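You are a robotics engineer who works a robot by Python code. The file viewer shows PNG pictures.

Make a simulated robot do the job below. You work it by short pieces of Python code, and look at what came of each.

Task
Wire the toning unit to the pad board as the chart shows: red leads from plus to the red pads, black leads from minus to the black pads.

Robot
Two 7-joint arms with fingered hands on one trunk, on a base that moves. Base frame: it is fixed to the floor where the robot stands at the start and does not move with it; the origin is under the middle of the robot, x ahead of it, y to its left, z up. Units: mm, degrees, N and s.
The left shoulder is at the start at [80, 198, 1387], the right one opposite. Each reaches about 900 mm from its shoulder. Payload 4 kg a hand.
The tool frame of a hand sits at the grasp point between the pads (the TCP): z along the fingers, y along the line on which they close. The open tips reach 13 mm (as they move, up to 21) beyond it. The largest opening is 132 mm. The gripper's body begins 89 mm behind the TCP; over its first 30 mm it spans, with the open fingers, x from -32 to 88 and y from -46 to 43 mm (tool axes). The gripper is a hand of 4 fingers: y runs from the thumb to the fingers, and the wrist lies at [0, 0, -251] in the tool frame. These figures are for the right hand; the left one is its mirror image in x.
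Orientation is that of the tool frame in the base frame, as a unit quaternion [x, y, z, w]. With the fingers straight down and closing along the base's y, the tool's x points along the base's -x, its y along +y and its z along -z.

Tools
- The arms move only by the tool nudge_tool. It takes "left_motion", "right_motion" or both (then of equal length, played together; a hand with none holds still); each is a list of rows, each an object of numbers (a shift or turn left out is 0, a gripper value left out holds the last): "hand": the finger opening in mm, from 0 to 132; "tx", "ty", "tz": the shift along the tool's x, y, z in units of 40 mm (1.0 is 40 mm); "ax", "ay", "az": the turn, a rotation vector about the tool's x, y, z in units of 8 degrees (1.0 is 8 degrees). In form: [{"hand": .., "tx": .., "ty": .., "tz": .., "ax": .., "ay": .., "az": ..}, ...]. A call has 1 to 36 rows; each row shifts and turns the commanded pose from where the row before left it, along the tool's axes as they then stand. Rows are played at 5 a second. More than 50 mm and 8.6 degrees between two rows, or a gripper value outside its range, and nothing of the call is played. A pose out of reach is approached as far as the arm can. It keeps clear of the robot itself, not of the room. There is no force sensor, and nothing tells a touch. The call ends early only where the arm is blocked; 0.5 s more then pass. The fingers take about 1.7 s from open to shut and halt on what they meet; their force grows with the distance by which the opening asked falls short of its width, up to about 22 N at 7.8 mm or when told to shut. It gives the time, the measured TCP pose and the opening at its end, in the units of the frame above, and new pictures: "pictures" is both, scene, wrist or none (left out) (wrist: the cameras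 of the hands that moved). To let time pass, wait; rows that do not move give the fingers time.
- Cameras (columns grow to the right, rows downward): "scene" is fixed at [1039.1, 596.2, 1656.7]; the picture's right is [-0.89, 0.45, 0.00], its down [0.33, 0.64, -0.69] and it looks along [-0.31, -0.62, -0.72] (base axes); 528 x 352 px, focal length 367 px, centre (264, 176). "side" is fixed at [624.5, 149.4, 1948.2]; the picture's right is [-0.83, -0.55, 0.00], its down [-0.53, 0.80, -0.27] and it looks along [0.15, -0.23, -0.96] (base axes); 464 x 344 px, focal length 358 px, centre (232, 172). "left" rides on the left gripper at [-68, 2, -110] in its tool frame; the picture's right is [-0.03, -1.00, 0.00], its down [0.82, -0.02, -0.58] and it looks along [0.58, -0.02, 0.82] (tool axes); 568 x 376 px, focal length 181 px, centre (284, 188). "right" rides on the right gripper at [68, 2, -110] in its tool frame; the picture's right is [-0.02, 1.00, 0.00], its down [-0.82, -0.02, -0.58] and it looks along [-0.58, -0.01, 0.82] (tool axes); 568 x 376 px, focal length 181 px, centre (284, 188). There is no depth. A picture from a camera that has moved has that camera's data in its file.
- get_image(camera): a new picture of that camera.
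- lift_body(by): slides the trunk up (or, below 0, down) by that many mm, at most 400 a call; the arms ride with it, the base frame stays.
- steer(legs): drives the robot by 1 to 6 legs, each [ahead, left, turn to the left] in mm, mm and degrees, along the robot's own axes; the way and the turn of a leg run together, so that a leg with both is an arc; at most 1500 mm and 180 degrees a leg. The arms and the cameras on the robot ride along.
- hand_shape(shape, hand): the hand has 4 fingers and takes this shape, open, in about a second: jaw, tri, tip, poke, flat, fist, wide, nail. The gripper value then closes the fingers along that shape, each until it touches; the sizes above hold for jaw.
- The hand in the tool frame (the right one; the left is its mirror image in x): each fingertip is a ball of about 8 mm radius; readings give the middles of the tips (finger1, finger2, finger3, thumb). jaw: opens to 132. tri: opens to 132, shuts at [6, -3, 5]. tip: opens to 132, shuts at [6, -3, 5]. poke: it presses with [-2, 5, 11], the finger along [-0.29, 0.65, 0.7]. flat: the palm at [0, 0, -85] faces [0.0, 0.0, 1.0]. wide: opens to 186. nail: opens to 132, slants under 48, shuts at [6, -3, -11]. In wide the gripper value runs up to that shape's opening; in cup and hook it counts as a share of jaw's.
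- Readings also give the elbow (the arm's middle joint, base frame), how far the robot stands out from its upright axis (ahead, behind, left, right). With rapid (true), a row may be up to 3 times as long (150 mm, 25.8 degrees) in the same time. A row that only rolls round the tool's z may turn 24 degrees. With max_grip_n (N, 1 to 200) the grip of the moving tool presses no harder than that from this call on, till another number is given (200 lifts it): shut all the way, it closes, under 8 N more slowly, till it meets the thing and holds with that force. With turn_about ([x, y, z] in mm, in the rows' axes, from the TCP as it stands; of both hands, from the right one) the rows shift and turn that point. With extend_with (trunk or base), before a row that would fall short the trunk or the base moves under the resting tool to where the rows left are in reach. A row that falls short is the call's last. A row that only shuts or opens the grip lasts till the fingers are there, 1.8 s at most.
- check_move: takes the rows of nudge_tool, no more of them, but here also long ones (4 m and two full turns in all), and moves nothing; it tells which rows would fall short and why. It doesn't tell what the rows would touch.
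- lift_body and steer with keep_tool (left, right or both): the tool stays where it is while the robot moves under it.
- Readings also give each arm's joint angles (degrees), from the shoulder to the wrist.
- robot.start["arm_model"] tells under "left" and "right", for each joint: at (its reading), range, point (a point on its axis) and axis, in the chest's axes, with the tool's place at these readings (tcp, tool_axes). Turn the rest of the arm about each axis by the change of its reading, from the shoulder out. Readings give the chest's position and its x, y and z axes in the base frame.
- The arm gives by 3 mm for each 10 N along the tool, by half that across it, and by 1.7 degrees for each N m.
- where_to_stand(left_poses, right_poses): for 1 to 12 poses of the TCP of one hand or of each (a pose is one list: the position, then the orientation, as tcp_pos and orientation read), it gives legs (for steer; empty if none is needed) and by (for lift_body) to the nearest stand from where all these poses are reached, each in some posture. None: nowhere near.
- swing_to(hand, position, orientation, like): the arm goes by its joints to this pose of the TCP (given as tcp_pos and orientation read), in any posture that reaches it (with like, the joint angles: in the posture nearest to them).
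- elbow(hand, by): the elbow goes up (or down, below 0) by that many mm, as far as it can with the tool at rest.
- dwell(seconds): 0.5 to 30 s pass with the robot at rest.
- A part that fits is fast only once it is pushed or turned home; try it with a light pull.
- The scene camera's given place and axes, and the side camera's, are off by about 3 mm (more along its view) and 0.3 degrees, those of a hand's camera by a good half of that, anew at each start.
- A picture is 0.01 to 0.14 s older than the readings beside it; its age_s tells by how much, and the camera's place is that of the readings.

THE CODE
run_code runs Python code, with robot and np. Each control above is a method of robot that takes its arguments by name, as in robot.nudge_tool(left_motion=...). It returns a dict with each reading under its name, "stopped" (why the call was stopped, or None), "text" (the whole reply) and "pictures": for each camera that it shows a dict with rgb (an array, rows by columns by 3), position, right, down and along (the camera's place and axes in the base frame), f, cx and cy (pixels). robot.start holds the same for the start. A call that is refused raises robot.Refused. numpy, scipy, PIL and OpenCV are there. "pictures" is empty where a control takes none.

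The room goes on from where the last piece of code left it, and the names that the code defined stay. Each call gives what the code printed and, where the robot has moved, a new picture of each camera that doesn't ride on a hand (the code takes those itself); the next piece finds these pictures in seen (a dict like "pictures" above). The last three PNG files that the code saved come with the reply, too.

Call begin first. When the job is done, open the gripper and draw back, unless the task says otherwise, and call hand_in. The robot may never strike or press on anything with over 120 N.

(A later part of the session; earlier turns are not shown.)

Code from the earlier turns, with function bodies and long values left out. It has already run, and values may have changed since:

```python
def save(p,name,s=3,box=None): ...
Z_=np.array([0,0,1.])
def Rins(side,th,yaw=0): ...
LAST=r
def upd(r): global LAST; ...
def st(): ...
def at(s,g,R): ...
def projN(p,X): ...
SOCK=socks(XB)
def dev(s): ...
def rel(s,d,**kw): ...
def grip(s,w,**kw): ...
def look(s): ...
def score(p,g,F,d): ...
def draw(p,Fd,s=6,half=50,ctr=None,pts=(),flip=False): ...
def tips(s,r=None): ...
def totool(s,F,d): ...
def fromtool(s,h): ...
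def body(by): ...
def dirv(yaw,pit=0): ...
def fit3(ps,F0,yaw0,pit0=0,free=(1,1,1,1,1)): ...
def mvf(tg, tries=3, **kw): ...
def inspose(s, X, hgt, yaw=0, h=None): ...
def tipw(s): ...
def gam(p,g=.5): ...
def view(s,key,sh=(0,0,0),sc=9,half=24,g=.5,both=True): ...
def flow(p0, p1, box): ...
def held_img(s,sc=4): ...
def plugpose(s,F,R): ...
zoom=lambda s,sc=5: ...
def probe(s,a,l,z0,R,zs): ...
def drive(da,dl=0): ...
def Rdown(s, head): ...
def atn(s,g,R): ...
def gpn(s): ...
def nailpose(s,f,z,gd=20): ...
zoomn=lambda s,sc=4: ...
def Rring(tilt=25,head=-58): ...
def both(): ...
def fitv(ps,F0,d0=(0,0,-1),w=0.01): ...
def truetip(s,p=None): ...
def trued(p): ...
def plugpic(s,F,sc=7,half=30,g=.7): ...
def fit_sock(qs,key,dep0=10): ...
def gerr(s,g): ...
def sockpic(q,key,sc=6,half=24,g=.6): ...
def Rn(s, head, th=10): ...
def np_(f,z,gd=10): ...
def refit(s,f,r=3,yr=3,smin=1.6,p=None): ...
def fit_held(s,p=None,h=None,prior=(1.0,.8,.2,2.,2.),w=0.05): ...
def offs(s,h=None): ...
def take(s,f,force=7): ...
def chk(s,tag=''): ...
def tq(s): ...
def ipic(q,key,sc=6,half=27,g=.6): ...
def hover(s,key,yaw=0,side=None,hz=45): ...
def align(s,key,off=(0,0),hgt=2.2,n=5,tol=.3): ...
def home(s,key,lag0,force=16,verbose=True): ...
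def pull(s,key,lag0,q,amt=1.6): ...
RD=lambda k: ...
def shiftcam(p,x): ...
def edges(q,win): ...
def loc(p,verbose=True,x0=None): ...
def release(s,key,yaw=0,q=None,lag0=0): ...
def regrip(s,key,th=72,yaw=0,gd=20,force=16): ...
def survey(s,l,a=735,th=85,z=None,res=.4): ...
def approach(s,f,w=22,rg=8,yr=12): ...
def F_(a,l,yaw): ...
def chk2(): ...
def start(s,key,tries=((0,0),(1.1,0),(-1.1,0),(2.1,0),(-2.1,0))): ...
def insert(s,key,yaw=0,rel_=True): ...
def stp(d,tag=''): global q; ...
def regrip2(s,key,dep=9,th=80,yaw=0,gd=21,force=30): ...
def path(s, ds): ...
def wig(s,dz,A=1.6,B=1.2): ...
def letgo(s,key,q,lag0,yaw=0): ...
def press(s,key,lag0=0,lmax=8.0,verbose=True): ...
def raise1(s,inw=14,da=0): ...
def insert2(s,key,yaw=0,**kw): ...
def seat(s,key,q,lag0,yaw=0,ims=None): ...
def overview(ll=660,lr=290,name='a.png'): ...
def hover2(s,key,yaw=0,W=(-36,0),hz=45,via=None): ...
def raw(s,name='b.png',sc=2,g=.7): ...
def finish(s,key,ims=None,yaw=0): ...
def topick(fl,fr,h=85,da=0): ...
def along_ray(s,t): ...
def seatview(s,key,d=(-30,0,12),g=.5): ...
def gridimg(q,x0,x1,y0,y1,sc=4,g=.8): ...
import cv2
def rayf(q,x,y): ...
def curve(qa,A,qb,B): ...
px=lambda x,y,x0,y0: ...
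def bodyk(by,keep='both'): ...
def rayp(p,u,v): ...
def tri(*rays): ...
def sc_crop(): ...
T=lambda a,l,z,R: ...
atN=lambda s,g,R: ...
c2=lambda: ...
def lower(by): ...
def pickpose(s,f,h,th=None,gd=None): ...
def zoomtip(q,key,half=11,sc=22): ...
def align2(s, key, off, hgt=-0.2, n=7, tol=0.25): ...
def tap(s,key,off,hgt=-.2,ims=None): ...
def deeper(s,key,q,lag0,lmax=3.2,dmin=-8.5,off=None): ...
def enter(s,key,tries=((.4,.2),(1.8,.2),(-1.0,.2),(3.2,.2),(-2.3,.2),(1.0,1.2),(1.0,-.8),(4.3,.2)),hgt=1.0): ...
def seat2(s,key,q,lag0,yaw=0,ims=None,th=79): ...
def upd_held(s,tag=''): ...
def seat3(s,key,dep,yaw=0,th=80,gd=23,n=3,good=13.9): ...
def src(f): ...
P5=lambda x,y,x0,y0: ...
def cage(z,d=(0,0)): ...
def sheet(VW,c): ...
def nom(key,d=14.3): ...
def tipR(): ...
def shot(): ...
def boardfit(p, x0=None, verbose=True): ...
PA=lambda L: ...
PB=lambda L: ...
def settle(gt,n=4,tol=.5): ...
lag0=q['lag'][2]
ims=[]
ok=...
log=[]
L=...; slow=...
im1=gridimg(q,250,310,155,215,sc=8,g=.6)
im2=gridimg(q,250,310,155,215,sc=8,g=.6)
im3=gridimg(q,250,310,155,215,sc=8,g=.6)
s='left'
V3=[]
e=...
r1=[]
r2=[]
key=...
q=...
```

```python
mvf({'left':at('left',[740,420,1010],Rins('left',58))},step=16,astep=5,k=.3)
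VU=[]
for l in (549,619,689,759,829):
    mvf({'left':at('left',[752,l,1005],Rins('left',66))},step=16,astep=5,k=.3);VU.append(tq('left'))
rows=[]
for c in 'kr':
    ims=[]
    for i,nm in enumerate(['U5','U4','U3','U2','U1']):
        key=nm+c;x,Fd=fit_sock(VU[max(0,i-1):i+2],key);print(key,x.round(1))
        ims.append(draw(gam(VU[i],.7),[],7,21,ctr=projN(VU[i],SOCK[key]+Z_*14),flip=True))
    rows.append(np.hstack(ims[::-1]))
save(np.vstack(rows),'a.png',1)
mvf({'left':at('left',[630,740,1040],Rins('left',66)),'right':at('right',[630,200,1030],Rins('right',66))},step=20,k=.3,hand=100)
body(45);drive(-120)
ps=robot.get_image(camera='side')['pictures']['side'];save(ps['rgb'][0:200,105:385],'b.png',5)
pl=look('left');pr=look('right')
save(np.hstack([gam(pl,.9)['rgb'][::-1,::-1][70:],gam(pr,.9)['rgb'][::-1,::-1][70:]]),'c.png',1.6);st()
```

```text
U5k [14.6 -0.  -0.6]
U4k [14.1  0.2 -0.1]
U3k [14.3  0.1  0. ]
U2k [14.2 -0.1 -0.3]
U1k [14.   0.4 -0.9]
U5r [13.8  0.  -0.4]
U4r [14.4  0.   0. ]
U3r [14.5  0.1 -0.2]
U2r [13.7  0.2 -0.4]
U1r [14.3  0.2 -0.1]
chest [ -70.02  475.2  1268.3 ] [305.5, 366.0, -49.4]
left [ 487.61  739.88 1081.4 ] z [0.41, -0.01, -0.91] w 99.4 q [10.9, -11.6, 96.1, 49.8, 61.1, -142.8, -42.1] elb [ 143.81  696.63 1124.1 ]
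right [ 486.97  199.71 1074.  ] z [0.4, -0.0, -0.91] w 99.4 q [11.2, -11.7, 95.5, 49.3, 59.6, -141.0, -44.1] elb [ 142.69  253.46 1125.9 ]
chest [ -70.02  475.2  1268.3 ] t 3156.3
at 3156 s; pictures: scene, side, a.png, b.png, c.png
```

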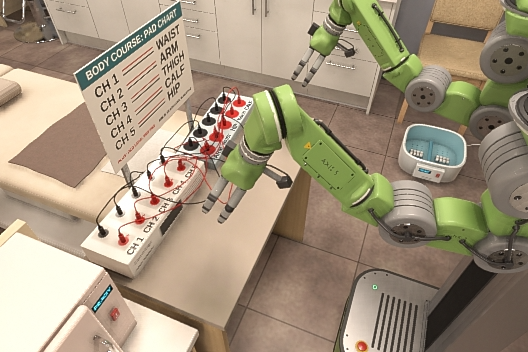

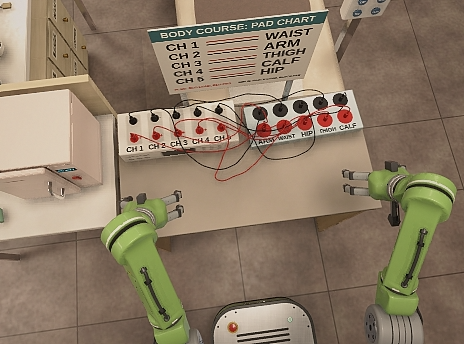

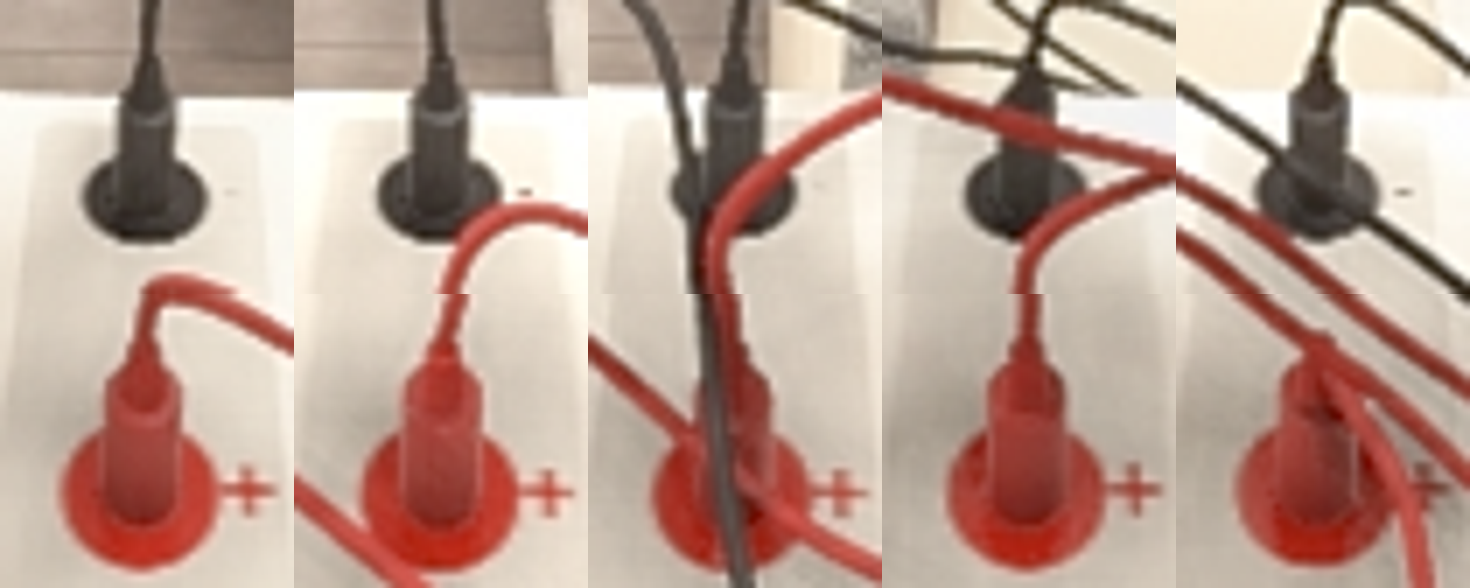

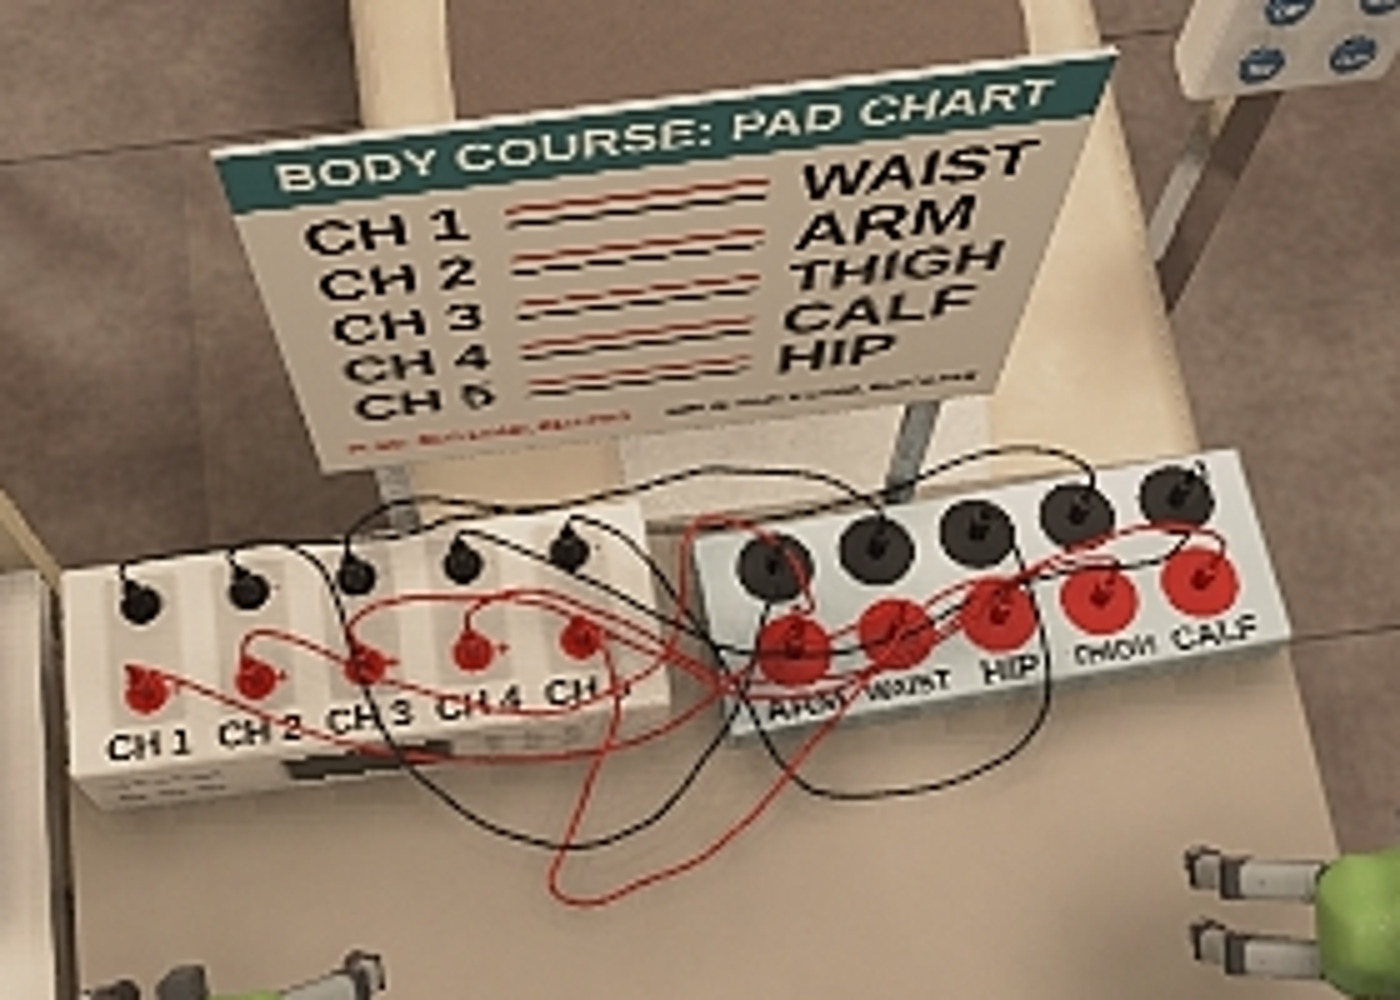

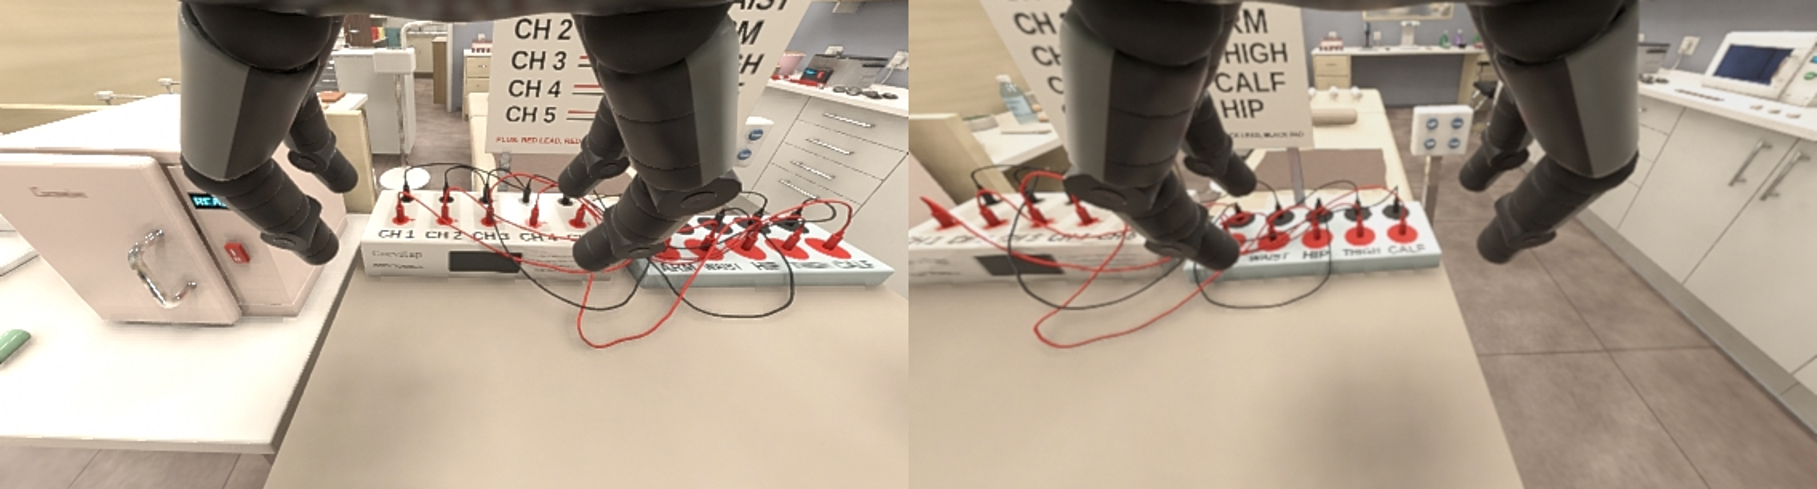

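```python
a0=robot.get_image(camera='side')['pictures']['side']['rgb'][80:190,110:380].astype(float)
upd(robot.dwell(seconds=8))
a1=robot.get_image(camera='side')['pictures']['side']['rgb'][80:190,110:380].astype(float)
d=np.abs(cv2.GaussianBlur(a1,(3,3),0)-cv2.GaussianBlur(a0,(3,3),0)).max(2);print(d.max().round(1),(d>25).sum())
save(np.vstack([a0,a1]).astype(np.uint8),'a.png',4);st()
```

```text
51.9 99
left [ 487.97  739.84 1081.7 ] z [0.41, -0.01, -0.91] w 99.4 q [10.9, -11.8, 96.3, 49.9, 61.2, -142.9, -42.0] elb [ 143.81  696.63 1124.1 ]
right [ 487.32  199.8  1074.2 ] z [0.4, -0.0, -0.91] w 99.4 q [11.2, -11.9, 95.6, 49.4, 59.7, -141.1, -44.0] elb [ 139.19  249.74 1122.8 ]
chest [ -69.22  473.98 1268.7 ] t 3164.3
at 3164 s; pictures: scene, side, a.png
```

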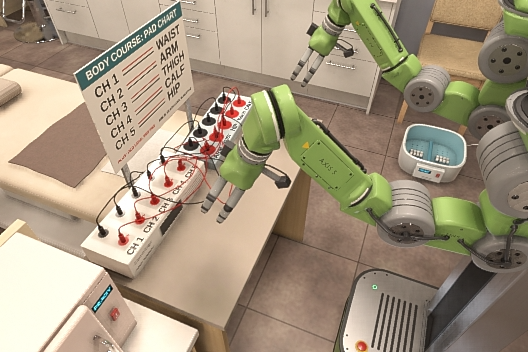

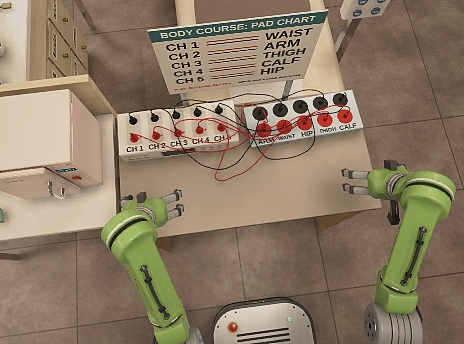

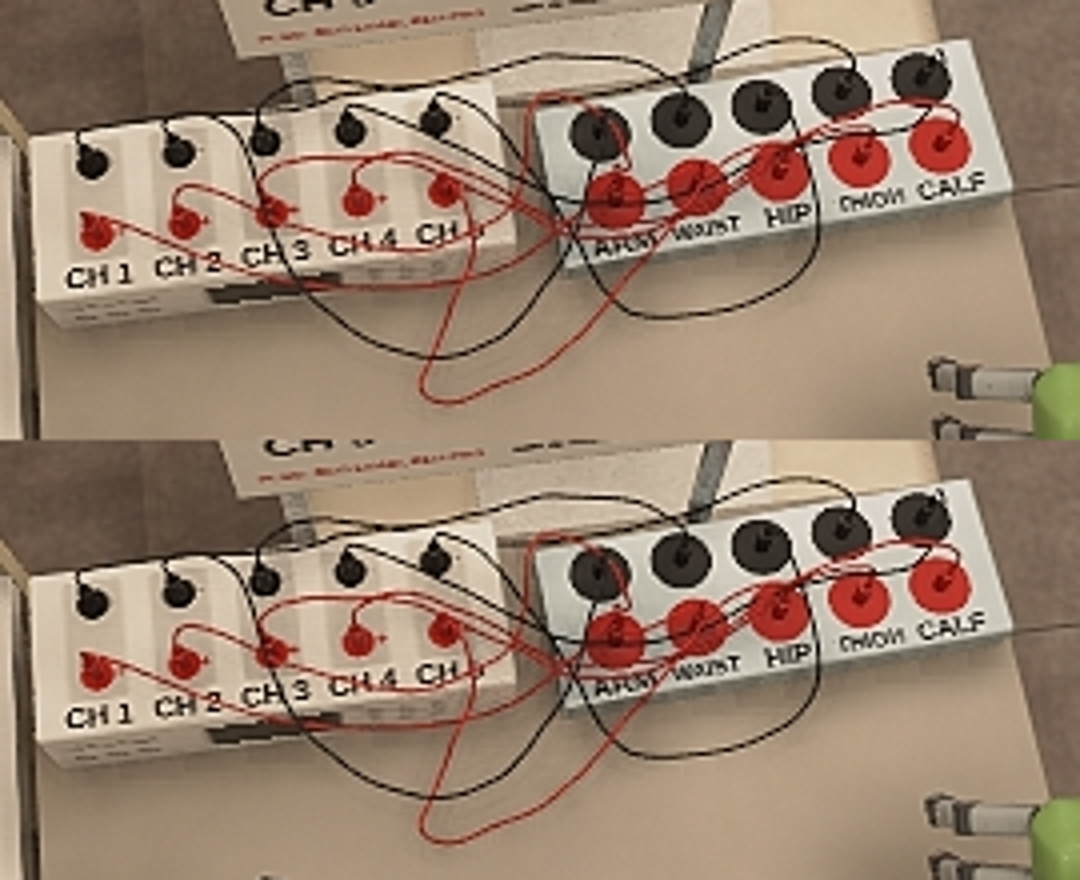

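Request:
hand_in()

```text
Handed in.
```

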